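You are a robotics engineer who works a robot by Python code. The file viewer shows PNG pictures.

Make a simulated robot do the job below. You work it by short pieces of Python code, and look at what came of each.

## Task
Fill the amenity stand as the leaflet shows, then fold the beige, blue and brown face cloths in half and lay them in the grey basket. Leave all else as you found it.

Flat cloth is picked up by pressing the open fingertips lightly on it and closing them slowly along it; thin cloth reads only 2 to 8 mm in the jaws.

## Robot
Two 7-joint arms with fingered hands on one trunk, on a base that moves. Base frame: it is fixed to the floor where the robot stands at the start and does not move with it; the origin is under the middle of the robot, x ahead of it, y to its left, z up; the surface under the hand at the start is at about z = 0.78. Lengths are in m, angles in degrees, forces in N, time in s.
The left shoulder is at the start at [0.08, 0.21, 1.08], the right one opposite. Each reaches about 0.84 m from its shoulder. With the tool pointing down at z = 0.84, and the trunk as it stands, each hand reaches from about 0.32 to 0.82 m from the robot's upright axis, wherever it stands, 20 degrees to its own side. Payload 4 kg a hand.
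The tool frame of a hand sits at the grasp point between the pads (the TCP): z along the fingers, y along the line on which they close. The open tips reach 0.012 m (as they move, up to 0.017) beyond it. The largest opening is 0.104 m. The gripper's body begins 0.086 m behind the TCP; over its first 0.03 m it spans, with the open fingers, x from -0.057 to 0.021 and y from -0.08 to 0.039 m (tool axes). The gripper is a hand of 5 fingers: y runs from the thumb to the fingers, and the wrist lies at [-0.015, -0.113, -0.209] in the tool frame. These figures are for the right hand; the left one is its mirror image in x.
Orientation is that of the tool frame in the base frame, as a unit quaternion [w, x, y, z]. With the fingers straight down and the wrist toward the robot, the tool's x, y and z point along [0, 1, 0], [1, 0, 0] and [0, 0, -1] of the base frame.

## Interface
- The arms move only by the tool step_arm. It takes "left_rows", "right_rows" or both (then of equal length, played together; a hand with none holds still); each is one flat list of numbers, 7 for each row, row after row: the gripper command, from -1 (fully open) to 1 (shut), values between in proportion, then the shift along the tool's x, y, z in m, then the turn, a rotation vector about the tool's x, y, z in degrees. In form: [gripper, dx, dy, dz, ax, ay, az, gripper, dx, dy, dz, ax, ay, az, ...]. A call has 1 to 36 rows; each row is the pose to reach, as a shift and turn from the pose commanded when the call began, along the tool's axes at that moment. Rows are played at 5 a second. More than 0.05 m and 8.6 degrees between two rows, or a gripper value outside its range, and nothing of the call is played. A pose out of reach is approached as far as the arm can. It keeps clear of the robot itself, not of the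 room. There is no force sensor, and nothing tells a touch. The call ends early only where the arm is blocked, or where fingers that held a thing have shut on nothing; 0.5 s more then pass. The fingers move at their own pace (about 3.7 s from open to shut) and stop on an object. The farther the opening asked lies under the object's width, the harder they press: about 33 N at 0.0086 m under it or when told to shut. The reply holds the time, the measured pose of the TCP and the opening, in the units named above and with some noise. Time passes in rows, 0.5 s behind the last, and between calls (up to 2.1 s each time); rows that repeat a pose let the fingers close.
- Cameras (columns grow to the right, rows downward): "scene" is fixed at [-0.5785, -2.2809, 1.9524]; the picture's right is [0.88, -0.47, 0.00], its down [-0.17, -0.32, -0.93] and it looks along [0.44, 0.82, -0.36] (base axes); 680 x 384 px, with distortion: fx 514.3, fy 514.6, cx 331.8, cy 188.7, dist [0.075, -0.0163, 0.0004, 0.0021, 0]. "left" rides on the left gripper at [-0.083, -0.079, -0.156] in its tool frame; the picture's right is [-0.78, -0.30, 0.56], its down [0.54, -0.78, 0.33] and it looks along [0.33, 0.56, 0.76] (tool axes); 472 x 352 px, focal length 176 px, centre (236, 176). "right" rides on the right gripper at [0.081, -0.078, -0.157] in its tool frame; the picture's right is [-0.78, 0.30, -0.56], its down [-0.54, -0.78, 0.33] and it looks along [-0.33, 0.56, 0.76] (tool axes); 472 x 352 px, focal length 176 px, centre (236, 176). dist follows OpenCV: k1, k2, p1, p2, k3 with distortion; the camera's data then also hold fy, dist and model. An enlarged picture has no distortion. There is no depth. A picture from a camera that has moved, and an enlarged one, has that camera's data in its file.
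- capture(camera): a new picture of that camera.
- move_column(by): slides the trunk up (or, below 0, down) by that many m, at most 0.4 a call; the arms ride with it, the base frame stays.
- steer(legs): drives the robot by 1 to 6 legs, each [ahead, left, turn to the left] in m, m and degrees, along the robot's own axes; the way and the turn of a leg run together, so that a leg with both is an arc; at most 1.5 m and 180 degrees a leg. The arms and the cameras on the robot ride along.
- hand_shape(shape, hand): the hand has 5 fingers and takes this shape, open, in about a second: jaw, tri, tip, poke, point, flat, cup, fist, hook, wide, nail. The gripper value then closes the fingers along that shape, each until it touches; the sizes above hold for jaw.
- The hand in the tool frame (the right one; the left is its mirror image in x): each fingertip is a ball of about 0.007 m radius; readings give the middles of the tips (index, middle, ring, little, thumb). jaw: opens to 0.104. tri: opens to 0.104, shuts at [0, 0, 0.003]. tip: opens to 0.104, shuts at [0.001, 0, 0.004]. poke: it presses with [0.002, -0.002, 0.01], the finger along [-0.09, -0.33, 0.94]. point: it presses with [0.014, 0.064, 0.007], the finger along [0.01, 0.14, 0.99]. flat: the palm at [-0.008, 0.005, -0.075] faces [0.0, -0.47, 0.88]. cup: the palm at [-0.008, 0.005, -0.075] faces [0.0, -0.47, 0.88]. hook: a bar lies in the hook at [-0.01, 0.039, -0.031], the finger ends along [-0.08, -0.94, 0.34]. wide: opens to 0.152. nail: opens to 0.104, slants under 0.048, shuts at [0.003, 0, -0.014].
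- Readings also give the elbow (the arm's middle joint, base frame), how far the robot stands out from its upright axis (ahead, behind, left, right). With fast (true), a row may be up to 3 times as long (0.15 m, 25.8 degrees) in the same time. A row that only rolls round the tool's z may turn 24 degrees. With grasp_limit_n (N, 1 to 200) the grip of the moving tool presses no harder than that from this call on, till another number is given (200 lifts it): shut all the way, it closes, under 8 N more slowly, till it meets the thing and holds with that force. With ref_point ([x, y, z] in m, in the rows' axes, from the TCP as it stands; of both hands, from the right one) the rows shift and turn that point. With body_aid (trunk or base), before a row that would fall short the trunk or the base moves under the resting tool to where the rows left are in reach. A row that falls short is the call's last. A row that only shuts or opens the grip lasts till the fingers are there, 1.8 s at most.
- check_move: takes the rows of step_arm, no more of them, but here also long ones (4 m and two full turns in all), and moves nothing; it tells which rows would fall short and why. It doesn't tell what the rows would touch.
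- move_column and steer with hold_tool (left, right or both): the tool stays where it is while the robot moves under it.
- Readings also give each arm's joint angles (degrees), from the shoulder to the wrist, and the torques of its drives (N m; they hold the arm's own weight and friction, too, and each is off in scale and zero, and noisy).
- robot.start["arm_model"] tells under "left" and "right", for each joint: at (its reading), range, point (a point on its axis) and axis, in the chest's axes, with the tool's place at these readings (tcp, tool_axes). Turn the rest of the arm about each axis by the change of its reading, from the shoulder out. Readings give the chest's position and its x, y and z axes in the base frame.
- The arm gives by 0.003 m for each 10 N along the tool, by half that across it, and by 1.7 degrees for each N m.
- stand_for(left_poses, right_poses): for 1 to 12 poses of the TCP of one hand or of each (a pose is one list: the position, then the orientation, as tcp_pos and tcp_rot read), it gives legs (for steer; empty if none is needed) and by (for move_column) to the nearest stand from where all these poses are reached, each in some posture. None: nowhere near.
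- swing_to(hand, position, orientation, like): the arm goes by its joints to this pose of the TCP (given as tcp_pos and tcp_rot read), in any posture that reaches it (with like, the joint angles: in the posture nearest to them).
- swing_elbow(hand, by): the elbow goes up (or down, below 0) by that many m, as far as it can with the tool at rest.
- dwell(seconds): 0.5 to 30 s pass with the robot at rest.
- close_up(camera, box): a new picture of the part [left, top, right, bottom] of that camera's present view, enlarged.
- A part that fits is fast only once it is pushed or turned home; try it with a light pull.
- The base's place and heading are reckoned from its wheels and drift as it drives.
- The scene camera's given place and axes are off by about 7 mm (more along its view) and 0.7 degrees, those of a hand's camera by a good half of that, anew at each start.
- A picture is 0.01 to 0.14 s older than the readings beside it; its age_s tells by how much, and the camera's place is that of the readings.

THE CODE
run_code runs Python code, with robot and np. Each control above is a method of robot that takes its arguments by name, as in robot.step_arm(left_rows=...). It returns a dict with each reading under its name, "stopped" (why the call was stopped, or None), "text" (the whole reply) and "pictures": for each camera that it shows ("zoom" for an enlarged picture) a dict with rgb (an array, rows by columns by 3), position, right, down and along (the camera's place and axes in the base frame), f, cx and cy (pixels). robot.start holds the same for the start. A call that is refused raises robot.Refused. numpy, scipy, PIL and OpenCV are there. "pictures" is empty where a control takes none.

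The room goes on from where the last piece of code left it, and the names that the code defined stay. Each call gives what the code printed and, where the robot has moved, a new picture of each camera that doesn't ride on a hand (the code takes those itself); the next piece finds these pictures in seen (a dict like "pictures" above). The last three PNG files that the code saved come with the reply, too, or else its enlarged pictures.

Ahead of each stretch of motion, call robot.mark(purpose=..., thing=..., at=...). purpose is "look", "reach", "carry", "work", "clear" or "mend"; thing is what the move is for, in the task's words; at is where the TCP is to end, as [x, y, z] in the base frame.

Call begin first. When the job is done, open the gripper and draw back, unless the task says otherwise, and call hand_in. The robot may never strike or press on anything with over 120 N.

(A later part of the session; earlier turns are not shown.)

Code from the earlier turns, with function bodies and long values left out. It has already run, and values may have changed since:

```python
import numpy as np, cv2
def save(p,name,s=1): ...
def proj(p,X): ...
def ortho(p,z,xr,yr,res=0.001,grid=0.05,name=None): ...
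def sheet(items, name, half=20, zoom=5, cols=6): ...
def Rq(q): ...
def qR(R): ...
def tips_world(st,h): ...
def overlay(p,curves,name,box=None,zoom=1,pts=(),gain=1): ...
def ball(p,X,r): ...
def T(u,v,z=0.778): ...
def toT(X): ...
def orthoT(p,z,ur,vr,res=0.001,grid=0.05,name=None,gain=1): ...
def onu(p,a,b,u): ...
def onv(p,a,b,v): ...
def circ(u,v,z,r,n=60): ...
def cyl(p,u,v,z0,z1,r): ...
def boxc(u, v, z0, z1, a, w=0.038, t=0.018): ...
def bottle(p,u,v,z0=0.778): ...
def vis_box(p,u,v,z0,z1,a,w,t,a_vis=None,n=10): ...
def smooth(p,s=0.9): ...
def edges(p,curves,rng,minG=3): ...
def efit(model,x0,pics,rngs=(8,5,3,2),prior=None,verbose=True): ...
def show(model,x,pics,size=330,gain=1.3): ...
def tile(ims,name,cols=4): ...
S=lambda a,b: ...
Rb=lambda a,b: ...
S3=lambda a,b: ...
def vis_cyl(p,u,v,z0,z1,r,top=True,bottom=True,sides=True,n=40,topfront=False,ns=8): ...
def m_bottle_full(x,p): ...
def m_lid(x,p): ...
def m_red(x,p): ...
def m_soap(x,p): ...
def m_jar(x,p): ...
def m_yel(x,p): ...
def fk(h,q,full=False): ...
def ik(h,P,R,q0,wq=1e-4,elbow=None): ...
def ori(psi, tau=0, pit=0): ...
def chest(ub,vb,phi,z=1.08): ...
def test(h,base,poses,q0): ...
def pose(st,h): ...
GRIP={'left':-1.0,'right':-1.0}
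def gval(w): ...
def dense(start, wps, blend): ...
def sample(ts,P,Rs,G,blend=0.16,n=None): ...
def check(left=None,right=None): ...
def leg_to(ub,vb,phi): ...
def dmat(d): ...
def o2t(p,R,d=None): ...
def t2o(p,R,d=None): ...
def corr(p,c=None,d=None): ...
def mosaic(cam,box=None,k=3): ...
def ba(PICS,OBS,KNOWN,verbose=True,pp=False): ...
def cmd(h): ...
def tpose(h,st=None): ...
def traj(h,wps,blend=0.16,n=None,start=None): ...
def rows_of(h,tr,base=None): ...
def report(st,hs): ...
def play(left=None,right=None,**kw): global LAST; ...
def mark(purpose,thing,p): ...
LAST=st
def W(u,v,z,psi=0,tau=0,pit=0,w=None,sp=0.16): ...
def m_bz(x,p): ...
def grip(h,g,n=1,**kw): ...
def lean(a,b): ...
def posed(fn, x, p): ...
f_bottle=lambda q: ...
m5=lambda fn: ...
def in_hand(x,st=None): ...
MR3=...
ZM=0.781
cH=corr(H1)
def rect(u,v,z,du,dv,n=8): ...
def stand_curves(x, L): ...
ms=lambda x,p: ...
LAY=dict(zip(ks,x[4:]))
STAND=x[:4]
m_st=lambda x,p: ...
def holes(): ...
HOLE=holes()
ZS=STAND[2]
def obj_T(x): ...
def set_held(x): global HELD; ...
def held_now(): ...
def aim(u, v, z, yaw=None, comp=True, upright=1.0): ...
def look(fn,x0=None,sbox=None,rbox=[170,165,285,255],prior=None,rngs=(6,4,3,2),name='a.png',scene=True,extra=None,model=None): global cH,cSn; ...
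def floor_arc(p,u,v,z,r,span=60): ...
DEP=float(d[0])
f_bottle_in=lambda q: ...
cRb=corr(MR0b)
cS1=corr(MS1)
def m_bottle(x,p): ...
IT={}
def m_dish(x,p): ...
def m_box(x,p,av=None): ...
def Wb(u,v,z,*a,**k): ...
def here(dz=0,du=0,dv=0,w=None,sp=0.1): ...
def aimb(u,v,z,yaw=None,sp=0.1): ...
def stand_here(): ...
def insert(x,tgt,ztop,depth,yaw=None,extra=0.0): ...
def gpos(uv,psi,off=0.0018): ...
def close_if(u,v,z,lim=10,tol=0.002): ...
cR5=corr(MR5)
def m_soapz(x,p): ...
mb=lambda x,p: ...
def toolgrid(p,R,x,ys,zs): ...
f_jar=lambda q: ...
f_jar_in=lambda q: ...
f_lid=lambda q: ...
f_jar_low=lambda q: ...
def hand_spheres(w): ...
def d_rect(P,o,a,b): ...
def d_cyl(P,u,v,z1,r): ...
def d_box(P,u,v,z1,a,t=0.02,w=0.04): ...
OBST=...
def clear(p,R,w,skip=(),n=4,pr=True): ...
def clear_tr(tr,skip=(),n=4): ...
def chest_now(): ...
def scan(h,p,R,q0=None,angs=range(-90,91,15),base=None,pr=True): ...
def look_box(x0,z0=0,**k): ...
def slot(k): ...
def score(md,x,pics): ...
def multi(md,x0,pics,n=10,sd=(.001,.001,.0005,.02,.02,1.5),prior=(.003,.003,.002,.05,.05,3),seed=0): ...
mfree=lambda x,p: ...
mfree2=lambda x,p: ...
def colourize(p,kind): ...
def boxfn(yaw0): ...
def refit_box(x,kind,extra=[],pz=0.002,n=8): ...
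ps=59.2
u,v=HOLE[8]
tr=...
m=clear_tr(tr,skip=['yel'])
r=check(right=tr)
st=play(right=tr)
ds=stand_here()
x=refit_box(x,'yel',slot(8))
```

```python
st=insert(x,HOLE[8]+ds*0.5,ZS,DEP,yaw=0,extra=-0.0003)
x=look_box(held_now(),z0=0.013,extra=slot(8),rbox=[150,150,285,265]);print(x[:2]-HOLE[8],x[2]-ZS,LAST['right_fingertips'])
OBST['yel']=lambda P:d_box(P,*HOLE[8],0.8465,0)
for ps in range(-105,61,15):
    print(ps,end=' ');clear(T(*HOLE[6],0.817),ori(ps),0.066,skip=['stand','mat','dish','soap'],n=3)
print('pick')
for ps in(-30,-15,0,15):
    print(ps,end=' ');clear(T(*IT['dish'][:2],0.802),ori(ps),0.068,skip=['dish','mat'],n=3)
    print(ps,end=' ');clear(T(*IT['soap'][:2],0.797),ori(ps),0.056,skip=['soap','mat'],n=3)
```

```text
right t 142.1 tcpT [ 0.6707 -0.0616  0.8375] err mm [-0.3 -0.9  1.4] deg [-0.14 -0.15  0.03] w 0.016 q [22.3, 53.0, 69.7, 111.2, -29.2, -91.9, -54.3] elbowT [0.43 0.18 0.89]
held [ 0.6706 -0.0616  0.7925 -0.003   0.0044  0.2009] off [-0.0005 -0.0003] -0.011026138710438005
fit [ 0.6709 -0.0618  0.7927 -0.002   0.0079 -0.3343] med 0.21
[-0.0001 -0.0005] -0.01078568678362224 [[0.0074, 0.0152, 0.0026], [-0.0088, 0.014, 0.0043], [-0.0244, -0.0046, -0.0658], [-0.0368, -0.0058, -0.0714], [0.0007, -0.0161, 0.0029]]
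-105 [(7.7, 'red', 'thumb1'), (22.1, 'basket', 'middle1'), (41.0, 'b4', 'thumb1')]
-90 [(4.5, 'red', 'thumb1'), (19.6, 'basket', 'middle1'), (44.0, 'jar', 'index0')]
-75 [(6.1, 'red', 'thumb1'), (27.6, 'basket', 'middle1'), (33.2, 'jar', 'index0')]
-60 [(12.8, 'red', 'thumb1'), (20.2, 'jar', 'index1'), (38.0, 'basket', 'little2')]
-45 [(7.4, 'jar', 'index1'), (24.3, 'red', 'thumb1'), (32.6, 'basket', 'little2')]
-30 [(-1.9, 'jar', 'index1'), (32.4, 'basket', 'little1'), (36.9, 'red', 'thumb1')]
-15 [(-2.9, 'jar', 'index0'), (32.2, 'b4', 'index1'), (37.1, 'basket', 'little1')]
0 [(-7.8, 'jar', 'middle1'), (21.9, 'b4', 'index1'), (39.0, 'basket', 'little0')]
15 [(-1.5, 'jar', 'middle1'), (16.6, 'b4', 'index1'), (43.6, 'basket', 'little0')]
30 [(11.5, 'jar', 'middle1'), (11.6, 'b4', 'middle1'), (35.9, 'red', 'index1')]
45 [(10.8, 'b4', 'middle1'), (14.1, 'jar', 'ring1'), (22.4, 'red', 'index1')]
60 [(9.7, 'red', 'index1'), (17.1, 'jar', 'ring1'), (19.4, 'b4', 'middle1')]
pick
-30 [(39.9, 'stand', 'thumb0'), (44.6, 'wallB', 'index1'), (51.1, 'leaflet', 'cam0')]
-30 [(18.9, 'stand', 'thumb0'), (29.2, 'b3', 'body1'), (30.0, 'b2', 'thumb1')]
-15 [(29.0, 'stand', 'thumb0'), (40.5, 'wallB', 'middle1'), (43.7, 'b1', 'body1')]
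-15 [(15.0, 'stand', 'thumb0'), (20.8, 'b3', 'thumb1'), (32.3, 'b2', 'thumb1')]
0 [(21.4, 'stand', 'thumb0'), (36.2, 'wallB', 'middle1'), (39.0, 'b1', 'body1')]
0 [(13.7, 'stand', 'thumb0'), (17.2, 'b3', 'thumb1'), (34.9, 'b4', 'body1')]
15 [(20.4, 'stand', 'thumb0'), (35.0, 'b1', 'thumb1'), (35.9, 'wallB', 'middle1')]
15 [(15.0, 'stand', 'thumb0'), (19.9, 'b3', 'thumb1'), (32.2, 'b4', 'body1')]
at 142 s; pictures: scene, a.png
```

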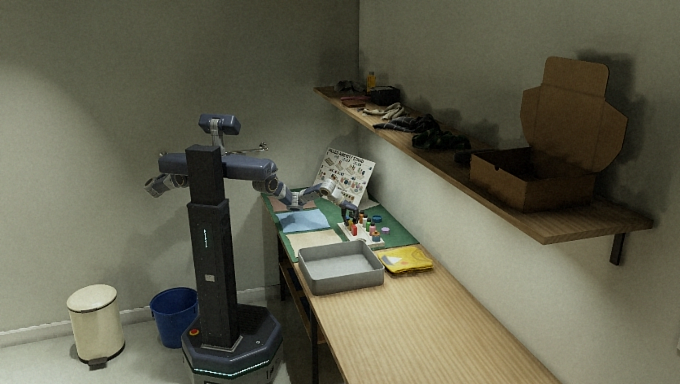

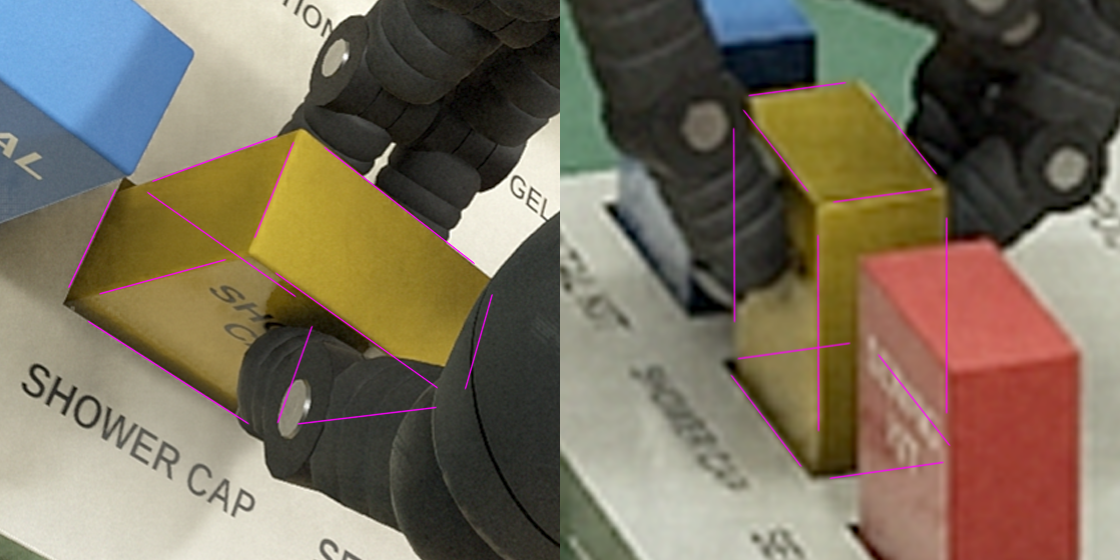

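```python
mark('clear','yellow shower cap box',cmd('right')[0]+[0,0,0.05])
st=grip('right',gval(0.033),1)
ps=-20;u,v=gpos(IT['dish'],ps,0.0007)
mark('reach','soap dish',T(u,v,0.8015))
tr=traj('right',[here(0.035,sp=0.1),W(0.69,-0.05,0.908,-2,w=0.05,sp=0.15),W(0.845,0.035,0.905,ps,w=0.07,sp=0.2),Wb(u,v,0.85,ps,sp=0.14),Wb(u,v,0.8015,ps,sp=0.08)])
print(len(tr));m=clear_tr(tr[3:],skip=['dish','mat']);r=check(right=tr);assert 'every row is in reach' in r['text'] and m>4
st=play(right=tr);print(st['right_fingertips'])
f_dish=lambda q:vis_cyl(q,0,0,0.0003,0.0215,0.0279,n=60,ns=5)+vis_cyl(q,0,0,0,0.0215,0.024,bottom=False,sides=False,n=60)
close_if(u,v,0.8015)
x=look(f_dish,[*IT['dish'][:2],ZM,0,0],rbox=[160,150,285,265]);print(in_hand(x))
```

```text
right t 143.6 tcpT [ 0.6709 -0.0618  0.8369] err mm [-0.  -1.1  0.8] deg [-0.07 -0.24  0.03] w 0.0331 q [22.3, 52.9, 69.8, 111.1, -29.1, -91.9, -54.4] elbowT [0.43 0.18 0.89]
17
[(20.7, 'b2', 'middle0', 0), (24.0, 'b1', 'thumb0', 4), (25.3, 'yel', 'thumb0', 0), (32.7, 'stand', 'thumb0', 13)]
every row is in reach
right fingertips at the last pose, as now bent (base frame): [[0.872, -0.138, 0.797], [0.865, -0.153, 0.797], [0.83, -0.151, 0.859], [0.823, -0.161, 0.865], [0.828, -0.121, 0.798]]
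right t 147.2 tcpT [0.8586 0.0409 0.8012] err mm [ 0.2 -0.9  0.1] deg [0.26 0.01 0.23] w 0.0689 q [28.0, 63.4, 57.5, 61.9, -51.5, -65.4, 1.8] elbowT [0.47 0.17 0.94]
[[0.0077, 0.0423, 0.0038], [-0.009, 0.0422, 0.0043], [-0.0251, -0.0061, -0.0556], [-0.036, -0.008, -0.0619], [-0.0004, -0.0415, 0.004]]
e [ 0.0002  0.     -0.0003]
right t 148.9 tcpT [0.8586 0.0407 0.8014] err mm [ 0.2 -1.1  0.3] deg [0.26 0.01 0.23] w 0.0475 q [27.9, 63.3, 57.5, 61.9, -51.5, -65.4, 1.8] elbowT [0.47 0.17 0.94]
[[0.0092, 0.0288, 0.0042], [-0.0096, 0.0286, 0.004], [-0.0252, -0.0073, -0.0601], [-0.0361, -0.007, -0.0653], [0.0007, -0.0344, 0.0027]]
fit [ 0.8581  0.0418  0.7813  0.0018 -0.0031] med 0.27
(array([ 0.0008, -0.0008,  0.0201]), array([-0.0021, -0.0016, -1.    ]))
at 149 s; pictures: scene, a.png
```

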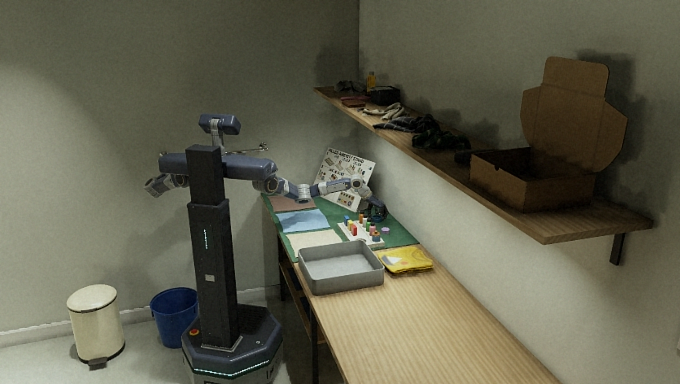

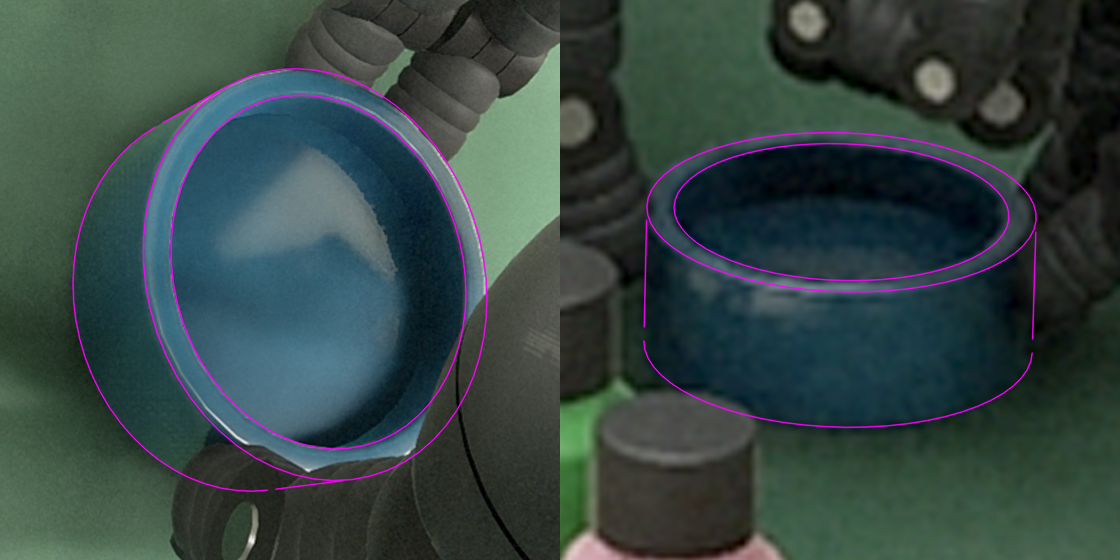

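```python
d=efit(lambda y,p:[floor_arc(p,x[0],x[1],x[2]+0.0215-y[0],0.024,50)],[0.009],[cH,corr(MR3)],rngs=(8,4,2));DDEP=float(d[0])
set_held([*x,ps])
u,v=HOLE[6]
mark('carry','soap dish',aim(u,v,ZS-0.007,-56)[0])
tr=traj('right',[here(0.04,sp=0.09),aimb(0.845,0.025,0.895,-24,sp=0.15),aimb(0.685,-0.195,0.895,-54,sp=0.2),aimb(u,v,0.865,-56,sp=0.12),aimb(u,v,ZS+0.003,-56,sp=0.08)])
print(len(tr));m=clear_tr(tr,skip=['dish','mat']);r=check(right=tr);assert 'every row is in reach' in r['text'] and m>5
st=play(right=tr);print(st['right_fingertips'])
x=look(f_dish,extra=[circ(*HOLE[6],ZS,LAY['dr'])],rbox=[160,150,285,265]);ds=stand_here();print('off',x[:2]-HOLE[6]-ds,'stand',ds,x[2]-ZS)
```

```text
fit [0.0095] med 0.17
21
[(10.6, 'stand', 'index0', 20), (19.0, 'jar', 'index0', 19), (21.3, 'red', 'thumb1', 20), (31.6, 'b4', 'index0', 11)]
every row is in reach
right fingertips at the last pose, as now bent (base frame): [[0.64, -0.36, 0.822], [0.623, -0.367, 0.822], [0.595, -0.34, 0.887], [0.585, -0.344, 0.893], [0.607, -0.304, 0.824]]
right t 153.6 tcpT [ 0.6763 -0.2048  0.8265] err mm [ 0.5 -1.4  0.3] deg [ 0.02  0.14 -0.11] w 0.0463 q [37.6, 57.9, 67.7, 96.1, -54.2, -75.3, -5.3] elbowT [0.48 0.13 0.91]
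[[0.0092, 0.0288, 0.0042], [-0.0096, 0.0286, 0.004], [-0.0248, -0.0039, -0.0657], [-0.0369, -0.0055, -0.0711], [0.0017, -0.0355, 0.0033]]
fit [ 0.6765 -0.2036  0.805  -0.0002 -0.0055] med 0.09
off [ 0.0002 -0.0002] stand [ 0.0003 -0.0003] 0.0014409188314383758
at 154 s; pictures: scene, a.png
```

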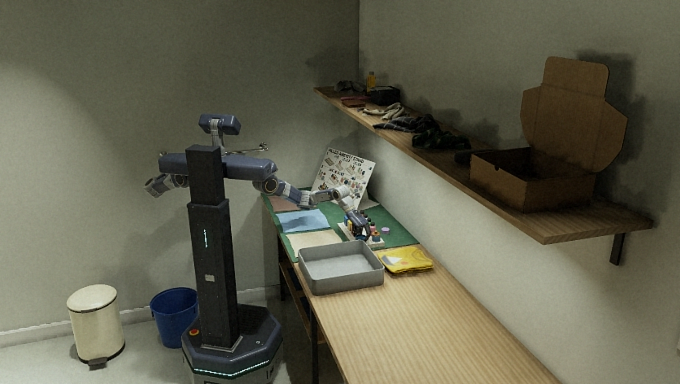

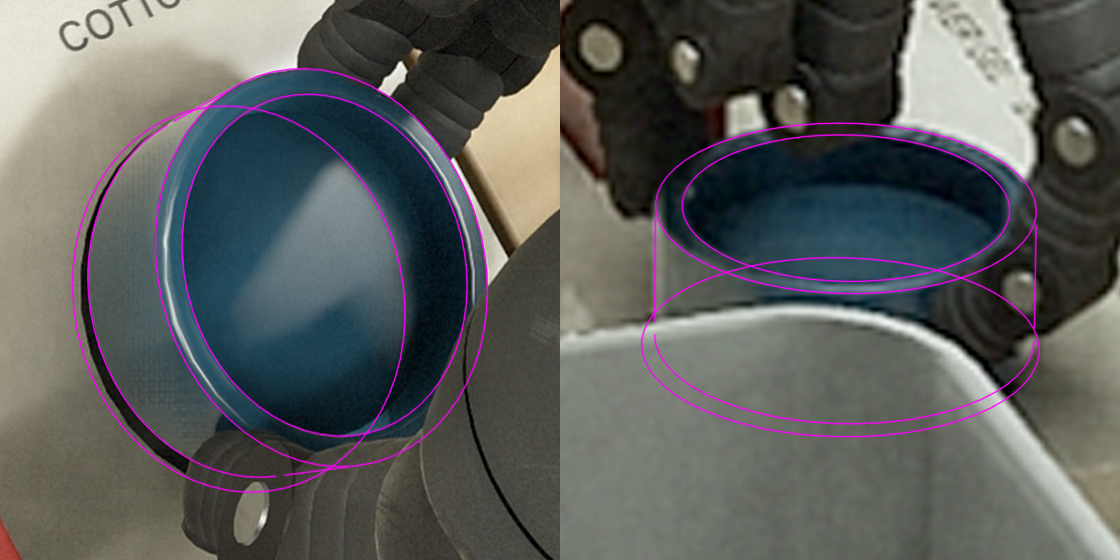

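```python
Hw=corr(mosaic('right',box=[80,90,310,300],k=6))
for pr in([.003,.003,1e-5,1e-3],[.003,.003,.003,1]):
    s=efit(m_st,STAND,[Hw],rngs=(8,5,3,2),prior=pr);print(s-STAND)
s2=efit(m_st,STAND,[cSn],rngs=(4,3,2),prior=[.003,.003,1e-5,1e-3]);print(s2-STAND)
overlay(Hw,m_st(s,Hw),'a.png',zoom=0.95)
```

```text
fit [ 0.7553 -0.0019  0.8042 -0.0079] med 0.0
[-0.0007 -0.0006  0.0007  0.0001]
fit [ 0.7553 -0.0018  0.8042  0.0176] med 0.0
[-0.0007 -0.0006  0.0007  0.0255]
fit [ 0.7559 -0.0016  0.8035 -0.0079] med 0.01
[-0.0001 -0.0004  0.     -0.    ]
at 154 s; pictures: a.png
```

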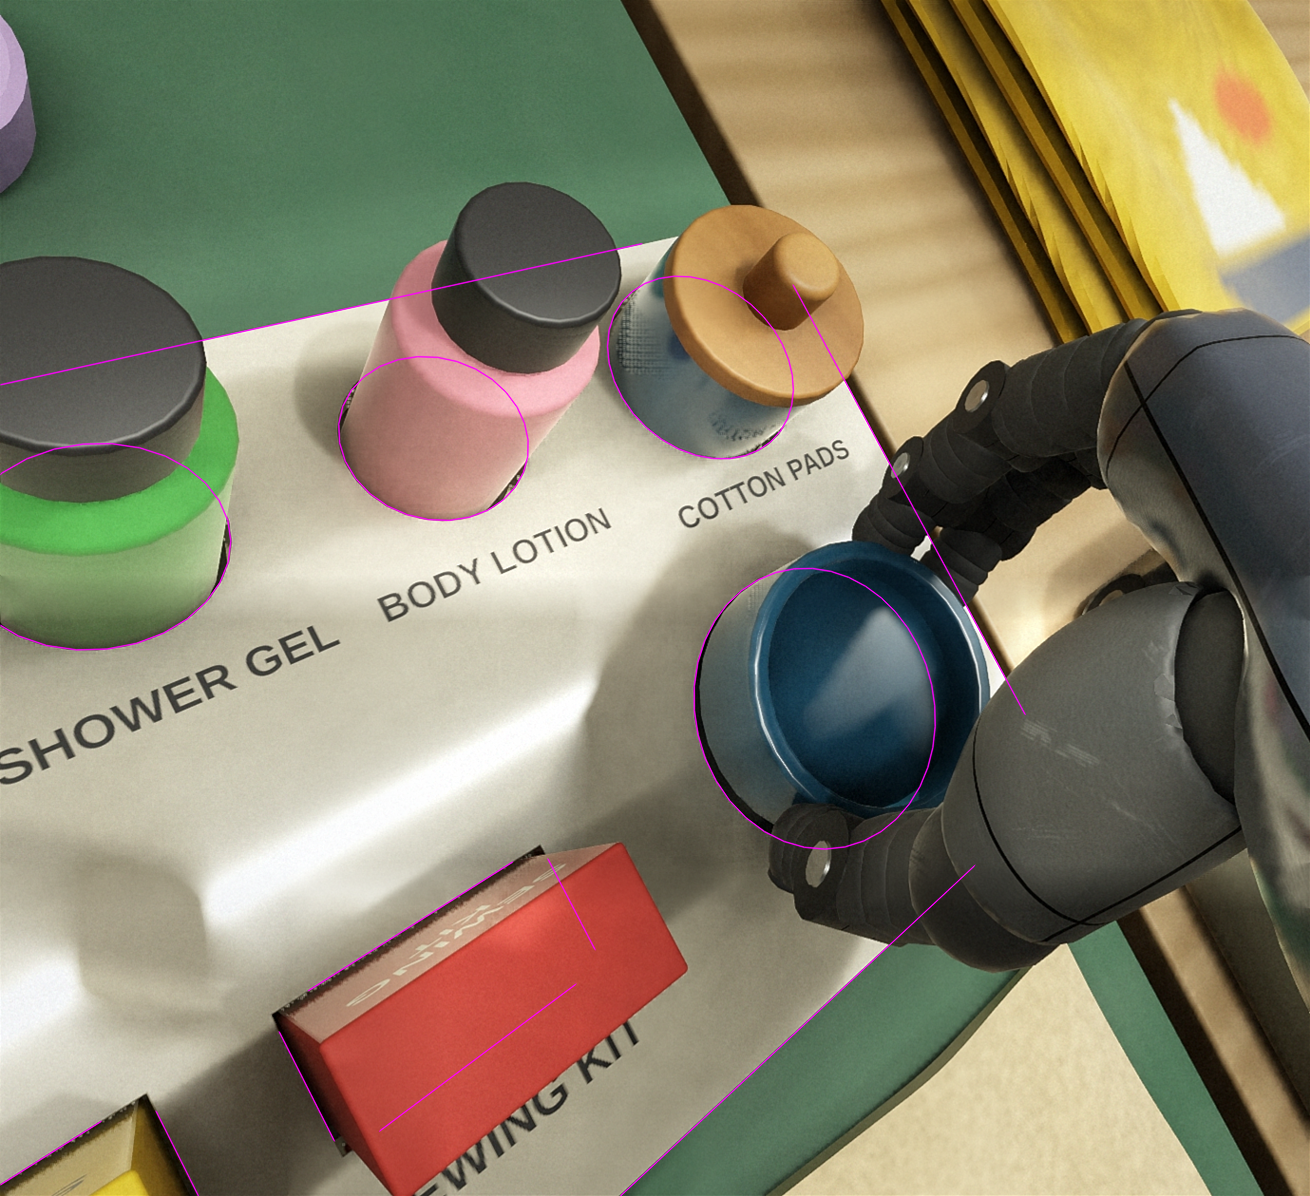

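```python
xh=efit(m5(f_dish),x,[Hw],rngs=(4,3,2),prior=[.003,.003,.002,.05,.05])
tgt=HOLE[6]+(s-STAND)[:2];print('off',xh[:2]-tgt,xh[2]-s[2],in_hand(xh))
set_held(xh)
dz=toT(tpose('right')[0])[2]-(s[2]+0.0128);print(dz)
p1,R1=aim(*tgt,xh[2]);p2=p1-[0,0,dz];g=GRIP['right']
st=play(right=[(p1,R1,g),(p1,R1,g)]+[(p1+(p2-p1)*k,R1,g) for k in(0.25,0.6,1.0)]);print(held_now(),st['right_fingertips'])
f_dish_in=lambda q:vis_cyl(q,0,0,0.012,0.0215,0.0279,n=60,ns=5,bottom=False)+vis_cyl(q,0,0,0,0.0215,0.024,bottom=False,sides=False,n=60)
x=look(f_dish_in,extra=[circ(*tgt,s[2],LAY['dr'])],rbox=[160,150,285,265]);print('off',x[:2]-tgt,x[2]-s[2],in_hand(x))
```

```text
fit [ 0.6765 -0.2037  0.8048  0.0001 -0.0031] med 0.1
off [ 0.0011 -0.    ] 0.0005282010935238057 (array([ 0.0007, -0.0008,  0.0217]), array([-0.0012,  0.0006, -1.    ]))
0.009473321462656115
right t 155.0 tcpT [ 0.6751 -0.2043  0.8168] err mm [ 0.4 -1.1  0.1] deg [ 0.17  0.24 -0.11] w 0.0463 q [37.1, 56.5, 68.6, 96.1, -53.2, -74.4, -4.9] elbowT [0.48 0.13 0.91]
[ 0.6752 -0.2033  0.7951  0.0001 -0.0031  0.    ] [[0.0092, 0.0288, 0.0042], [-0.0096, 0.0286, 0.004], [-0.0248, -0.0039, -0.0657], [-0.0369, -0.0055, -0.0711], [0.0017, -0.0355, 0.0033]]
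fit [ 0.6753 -0.2024  0.7958  0.0048 -0.0137] med 0.19
off [-0.      0.0012] -0.008459966208724246 (array([ 0.0012, -0.0014,  0.021 ]), array([-0.0033,  0.0121, -0.9999]))
at 155 s; pictures: scene, a.png
```

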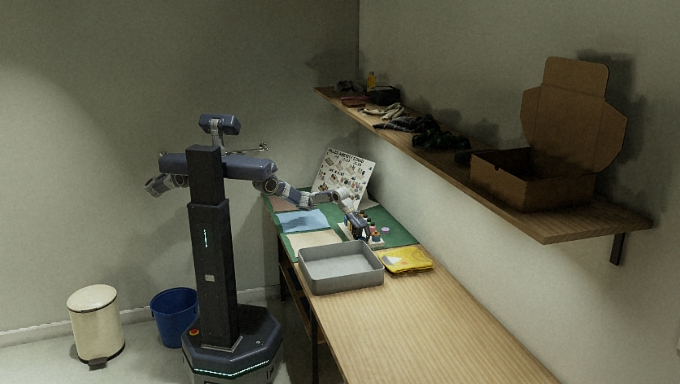

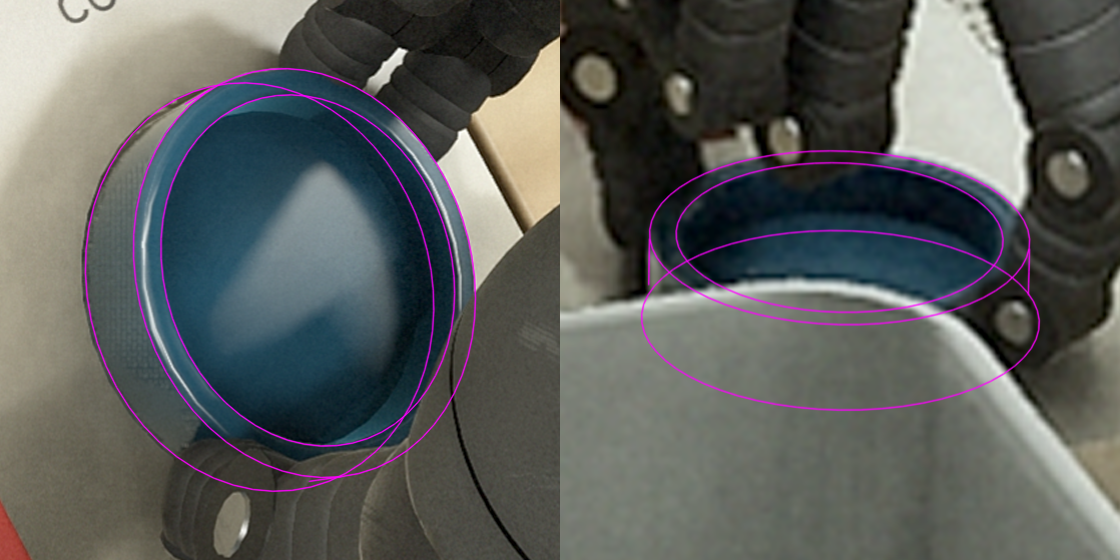

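```python
mark('clear','soap dish',cmd('right')[0]+[0,0,0.06])
st=grip('right',gval(0.066),1)
xd6=look(f_dish_in,[*tgt,0.7925,0,0],rbox=[160,150,285,265],name='c.png',prior=[.002,.002,.003,.02,.02]);print('dish',xd6[:2]-tgt,xd6[2]-s[2])
assert xd6[2]-s[2]<-0.010
OBST['dish']=lambda P:d_cyl(P,*xd6[:2],0.8138,0.028)
f_soap=lambda q:vis_cyl(q,0,0,0.001,0.0158,0.0218,n=60,ns=5)
xs5=efit(m5(f_soap),[0.848,-0.103,ZM,0,0],[cR5,cS1],rngs=(4,3,2),prior=[.003,.003,.001,.002,.002]);tile(show(m5(f_soap),xs5,[cR5,cS1],size=450),'b.png',2)
ps=-28;u,v=gpos(xs5,ps,0.001)
mark('reach','soap',T(u,v,0.7965))
tr=traj('right',[here(0.05,sp=0.1),W(0.69,-0.195,0.908,-52,w=0.06,sp=0.15),W(0.838,-0.108,0.905,ps,w=0.057,sp=0.2),Wb(u,v,0.86,ps,sp=0.14),Wb(u,v,0.7965,ps,sp=0.08)])
print(len(tr));m=clear_tr(tr[3:],skip=['soap','mat']);r=check(right=tr);assert 'every row is in reach' in r['text'] and m>4
st=play(right=tr);print(st['right_fingertips'])
x=look(f_soap,xs5,rbox=[160,150,285,265],prior=[.003,.003,.001,.003,.003]);print(in_hand(x))
```

```text
right t 156.5 tcpT [ 0.675  -0.2044  0.8173] err mm [ 0.3 -1.1  0.6] deg [ 0.05  0.21 -0.11] w 0.0664 q [37.1, 56.6, 68.6, 96.1, -53.2, -74.4, -4.9] elbowT [0.48 0.13 0.91]
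fit [ 0.675  -0.2029  0.7928  0.0212  0.0109] med 0.18
dish [-0.0003  0.0008] -0.011388575317264338
fit [ 0.8479 -0.1028  0.781  -0.0005 -0.0208] med 0.2
18
[(18.0, 'stand', 'thumb0', 14), (22.7, 'b3', 'thumb0', 5), (25.2, 'jar', 'index0', 0), (25.3, 'red', 'thumb0', 0)]
every row is in reach
right fingertips at the last pose, as now bent (base frame): [[0.847, -0.291, 0.792], [0.835, -0.305, 0.791], [0.79, -0.288, 0.854], [0.78, -0.296, 0.86], [0.779, -0.246, 0.793]]
right t 160.4 tcpT [ 0.8492 -0.1036  0.7963] err mm [ 0.4 -1.3  0.2] deg [ 0.1  -0.21  0.23] w 0.0587 q [42.0, 64.8, 61.6, 61.4, -49.7, -63.4, -7.1] elbowT [0.51 0.12 0.94]
[[0.0089, 0.0353, 0.0049], [-0.0083, 0.0364, 0.0039], [-0.0247, -0.0079, -0.0548], [-0.0367, -0.0082, -0.0621], [-0.0003, -0.0366, 0.0026]]
fit [ 0.8477 -0.1034  0.7812  0.0019 -0.0203] med 0.14
(array([-0.0004, -0.0014,  0.0151]), array([-0.0206,  0.0096, -0.9997]))
at 160 s; pictures: scene, c.png, b.png, a.png
```

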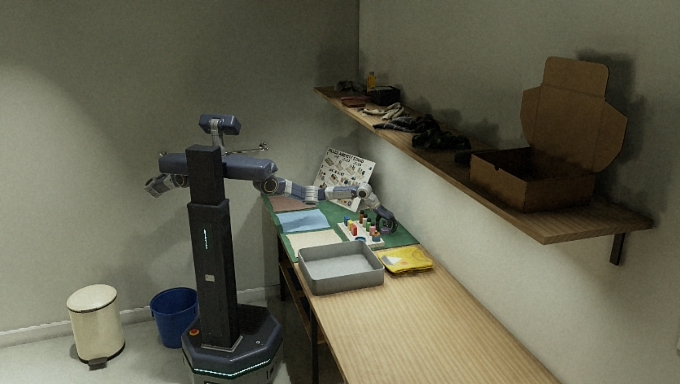

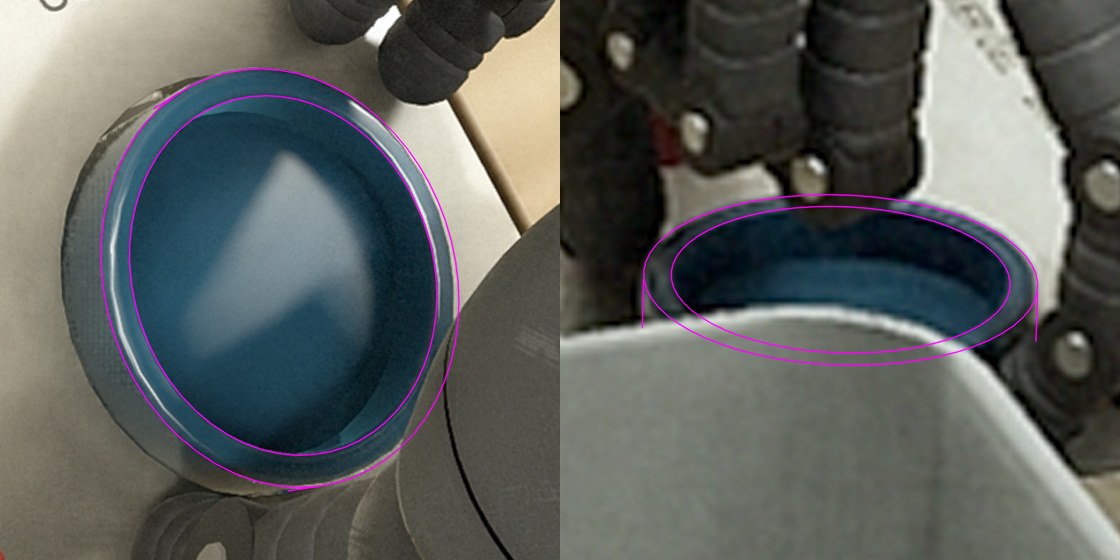

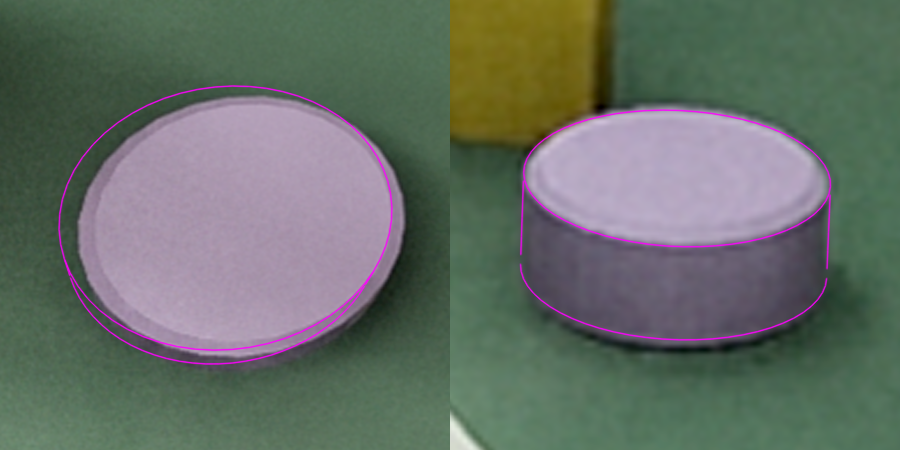

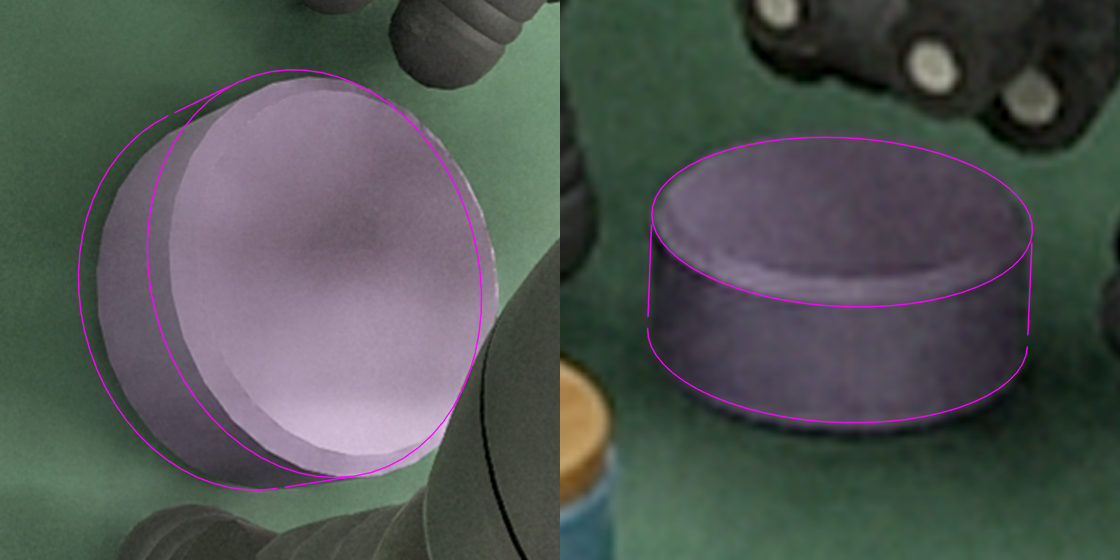

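```python
mso=lambda x,p:vis_cyl(p,x[0],x[1],ZM+x[2],ZM+x[3],x[4],n=60,ns=5)+vis_cyl(p,x[0],x[1],ZM,ZM+x[5],x[6],bottom=False,sides=False,n=60)
xs6=efit(mso,[0.8472,-0.1055,0.0015,0.0163,0.0215,0.0178,0.020],[cH,cR5,cSn],rngs=(5,3,2));tile(show(mso,xs6,[cH,cR5,cSn],size=450),'a.png',3)
print(toT(tpose('right')[0])[:2]-gpos(xs6,ps,0.001))
```

```text
fit [ 0.8472 -0.1056  0.001   0.0169  0.0214  0.0169  0.0214] med 0.25
[0.0012 0.0024]
at 160 s; pictures: a.png
```

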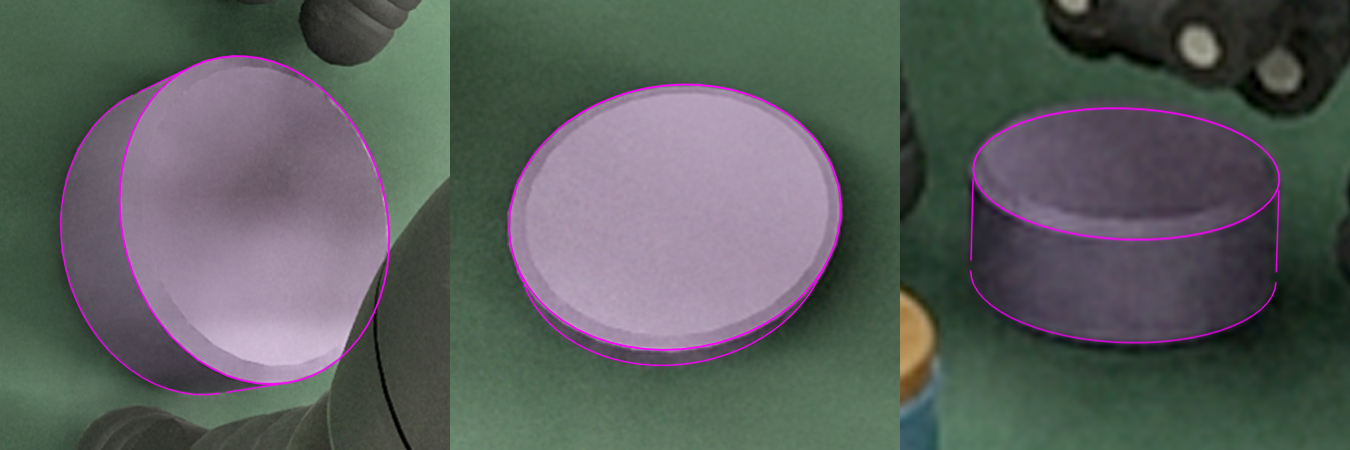

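```python
f_soap=lambda q:vis_cyl(q,0,0,0.001,0.0169,0.0214,n=60,ns=5)
p,R=cmd('right');p=p+T(-0.0012,-0.0024,0.001)
st=play(right=[(p,R,gval(0.052)),(p,R,1.0)],grasp_limit_n=10);print(st['right_fingertips'])
x=look(f_soap,[*xs6[:2],ZM,0,0],rbox=[160,150,285,265],name='b.png',rngs=(8,5,3,2));print(in_hand(x))
assert LAST['right_grip_width']>0.028 and np.abs(x[3:5]).max()<0.08
set_held([*x,ps])
DC=xd6[:2]+0.0215*xd6[3:5];DT=0.8138
u,v=DC
mark('carry','soap',aim(u,v,DT-0.005,-56)[0])
tr=traj('right',[here(0.04,sp=0.09),aimb(0.84,-0.11,0.895,-32,sp=0.15),aimb(0.688,-0.197,0.895,-55,sp=0.2),aimb(u,v,0.865,-56,sp=0.12),aimb(u,v,DT+0.004,-56,sp=0.08)])
print(len(tr));m=clear_tr(tr,skip=['soap','mat']);r=check(right=tr);assert 'every row is in reach' in r['text'] and m>5
st=play(right=tr);print(st['right_fingertips'])
x=look(f_soap,extra=[circ(*DC,DT,0.024),circ(*DC,DT,0.0279)],rbox=[160,150,285,265]);print('off',x[:2]-DC,x[2]-DT)
```

```text
right t 162.4 tcpT [ 0.8482 -0.1057  0.7975] err mm [ 0.6 -0.9  0.4] deg [ 0.15 -0.31  0.33] w 0.032 q [42.1, 64.9, 61.6, 61.6, -49.6, -63.6, -7.5] elbowT [0.51 0.12 0.94]
[[0.0085, 0.0212, 0.0034], [-0.0087, 0.0214, 0.0038], [-0.0253, -0.0077, -0.061], [-0.0358, -0.0081, -0.0672], [0.0002, -0.0275, 0.0026]]
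fit [ 0.8467 -0.1049  0.7815 -0.0037 -0.011 ] med 0.23
(array([ 0.0001, -0.0016,  0.0161]), array([-0.0168, -0.0005, -0.9999]))
17
[(7.5, 'dish', 'index0', 16), (17.8, 'stand', 'index0', 16), (21.2, 'jar', 'index0', 16), (27.0, 'red', 'thumb1', 16)]
every row is in reach
right fingertips at the last pose, as now bent (base frame): [[0.637, -0.352, 0.83], [0.621, -0.359, 0.83], [0.596, -0.339, 0.895], [0.586, -0.342, 0.901], [0.611, -0.311, 0.831]]
right t 166.0 tcpT [ 0.6768 -0.2039  0.8341] err mm [ 0.3 -0.9  0.7] deg [ 0.07 -0.18 -0.21] w 0.032 q [38.0, 58.4, 65.9, 95.7, -55.8, -76.6, -4.9] elbowT [0.49 0.13 0.92]
[[0.0085, 0.0212, 0.0034], [-0.0086, 0.022, 0.0036], [-0.0252, -0.0045, -0.0668], [-0.0359, -0.006, -0.07], [0.0002, -0.0275, 0.0026]]
fit [ 0.676  -0.2027  0.8175 -0.0139 -0.0165] med 0.15
off [ 0.0006 -0.0001] 0.0037444657095245804
at 166 s; pictures: scene, b.png, a.png
```

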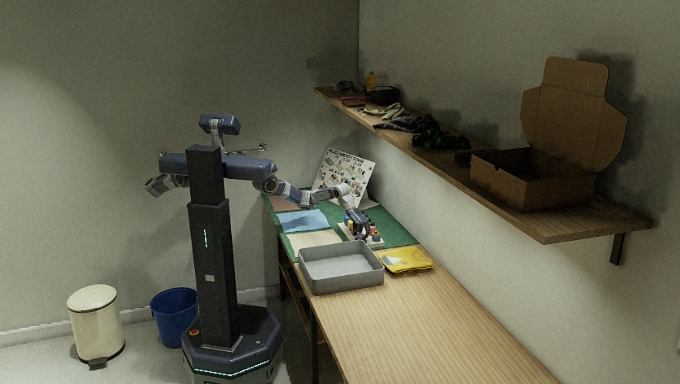

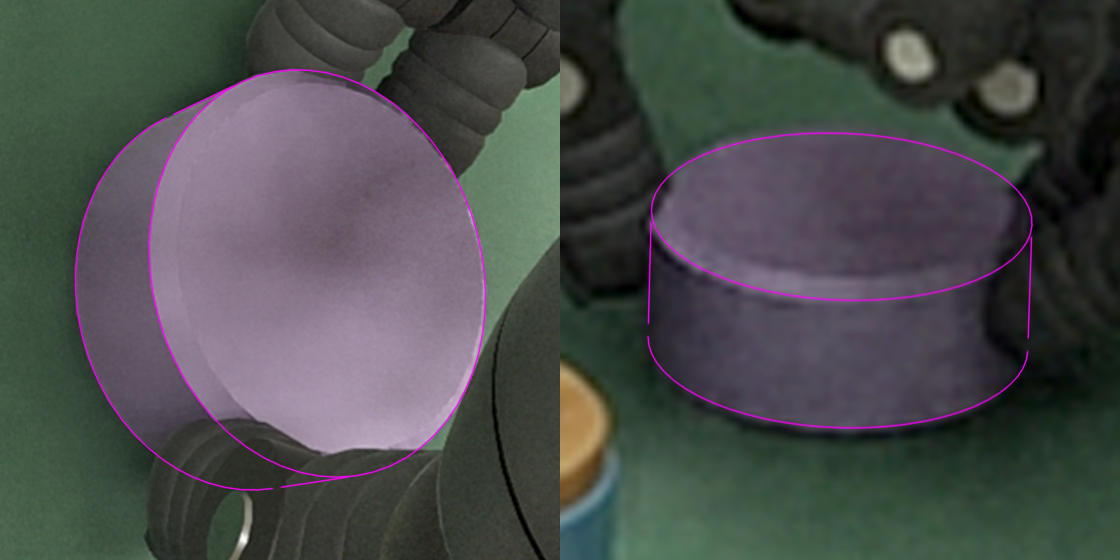

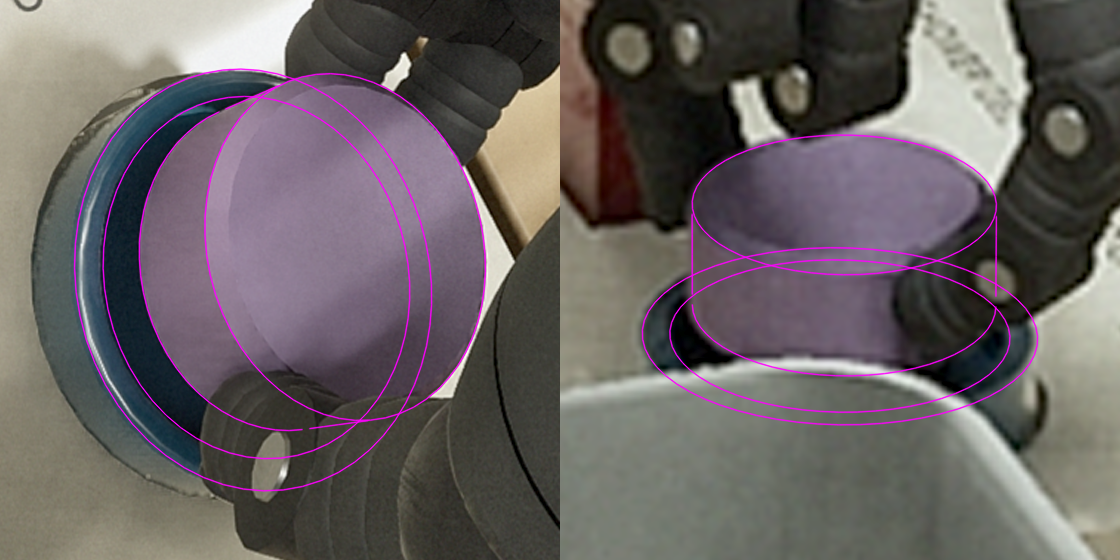

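```python
set_held(x)
p1,R1=aim(*DC,x[2]);dz=toT(tpose('right')[0])[2]-(DT+0.0125);p2=p1-[0,0,dz];g=GRIP['right'];print(dz)
st=play(right=[(p1+(p2-p1)*k,R1,g) for k in(0.15,0.45,0.8,1.0)]);print(held_now(),st['right_fingertips'])
assert held_now()[2]<DT-0.002
mark('clear','soap',cmd('right')[0]+[0,0,0.06])
st=grip('right',gval(0.055),1)
f_soap_in=lambda q:vis_cyl(q,0,0,0.011,0.0169,0.0214,n=60,ns=5,bottom=False)
x=look(f_soap_in,[*DC,DT-DDEP,0,0],extra=[circ(*DC,DT,0.024),circ(*DC,DT,0.0279)],rbox=[160,150,285,265],rngs=(8,5,3,2));print('off',x[:2]-DC,x[2]-DT)
```

```text
0.007800000000000029
right t 167.3 tcpT [ 0.6766 -0.2036  0.8268] err mm [ 0.4 -1.   1.1] deg [ 0.03 -0.   -0.1 ] w 0.0319 q [37.0, 57.7, 67.0, 95.2, -56.6, -74.8, -4.3] elbowT [0.48 0.13 0.91]
[ 0.6757 -0.2027  0.8102 -0.0031 -0.0011 -0.1066] [[0.0085, 0.0212, 0.0034], [-0.0098, 0.0202, 0.0047], [-0.0252, -0.0045, -0.0668], [-0.0359, -0.006, -0.07], [0.0008, -0.0268, 0.0028]]
right t 168.8 tcpT [ 0.6764 -0.2037  0.8258] err mm [ 0.2 -1.   0.1] deg [ 0.05 -0.11 -0.1 ] w 0.056 q [37.0, 57.6, 67.0, 95.1, -56.6, -74.9, -4.3] elbowT [0.48 0.13 0.91]
fit [ 0.6749 -0.202   0.8072  0.001  -0.0064] med 0.26
off [-0.0005  0.0007] -0.006636169904575606
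at 169 s; pictures: scene, a.png
```

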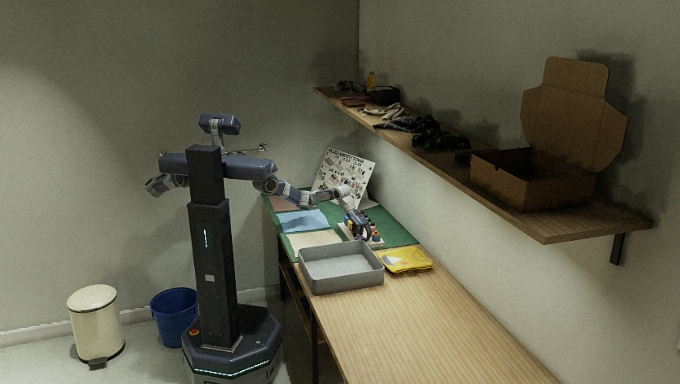

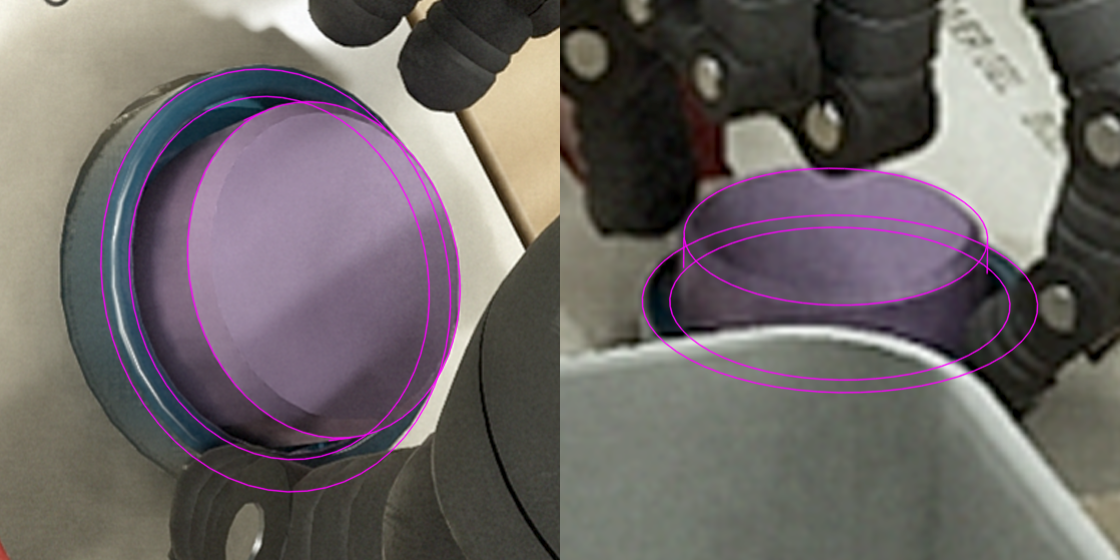

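```python
ims=[]
for pic,xx in((Hw,xh),(corr(MR3),[*IT['dish'][:2],ZM]),(cRb,[*IT['dish'][:2],ZM])):
    cv=[circ(xx[0],xx[1],xx[2]+0.0215,0.024),floor_arc(pic,xx[0],xx[1],xx[2]+0.0215-0.007,0.024,25),floor_arc(pic,xx[0],xx[1],xx[2]+0.0215-0.0095,0.024,15)]
    uv=proj(pic,cv[0]);c=uv.mean(0);h=np.ptp(uv,axis=0).max()*0.65
    ims.append(cv2.resize(overlay(pic,cv,None,[c[0]-h,c[1]-h,c[0]+h,c[1]+h],450/(2*h),gain=1.8),(450,450)))
tile(ims,'b.png',3)
x=look(f_soap_in,[*DC,DT-DDEP,0,0],extra=[circ(*DC,DT,0.024),circ(*DC,DT,0.0279)],rbox=[160,150,285,265],rngs=(8,5,3,2));print('off',x[:2]-DC,x[2]-DT)
print(efit(m5(f_soap_in),x,[cH],rngs=(3,2),prior=[.003,.003,.003,.05,.05]))
save(cH,'c.png',1.4)
```

```text
fit [ 0.6749 -0.202   0.8071 -0.001  -0.0054] med 0.27
off [-0.0005  0.0006] -0.006673400223471515
fit [ 0.6751 -0.2016  0.8077 -0.0051 -0.0094] med 0.25
[ 0.6751 -0.2016  0.8077 -0.0051 -0.0094]
at 169 s; pictures: b.png, a.png, c.png
```

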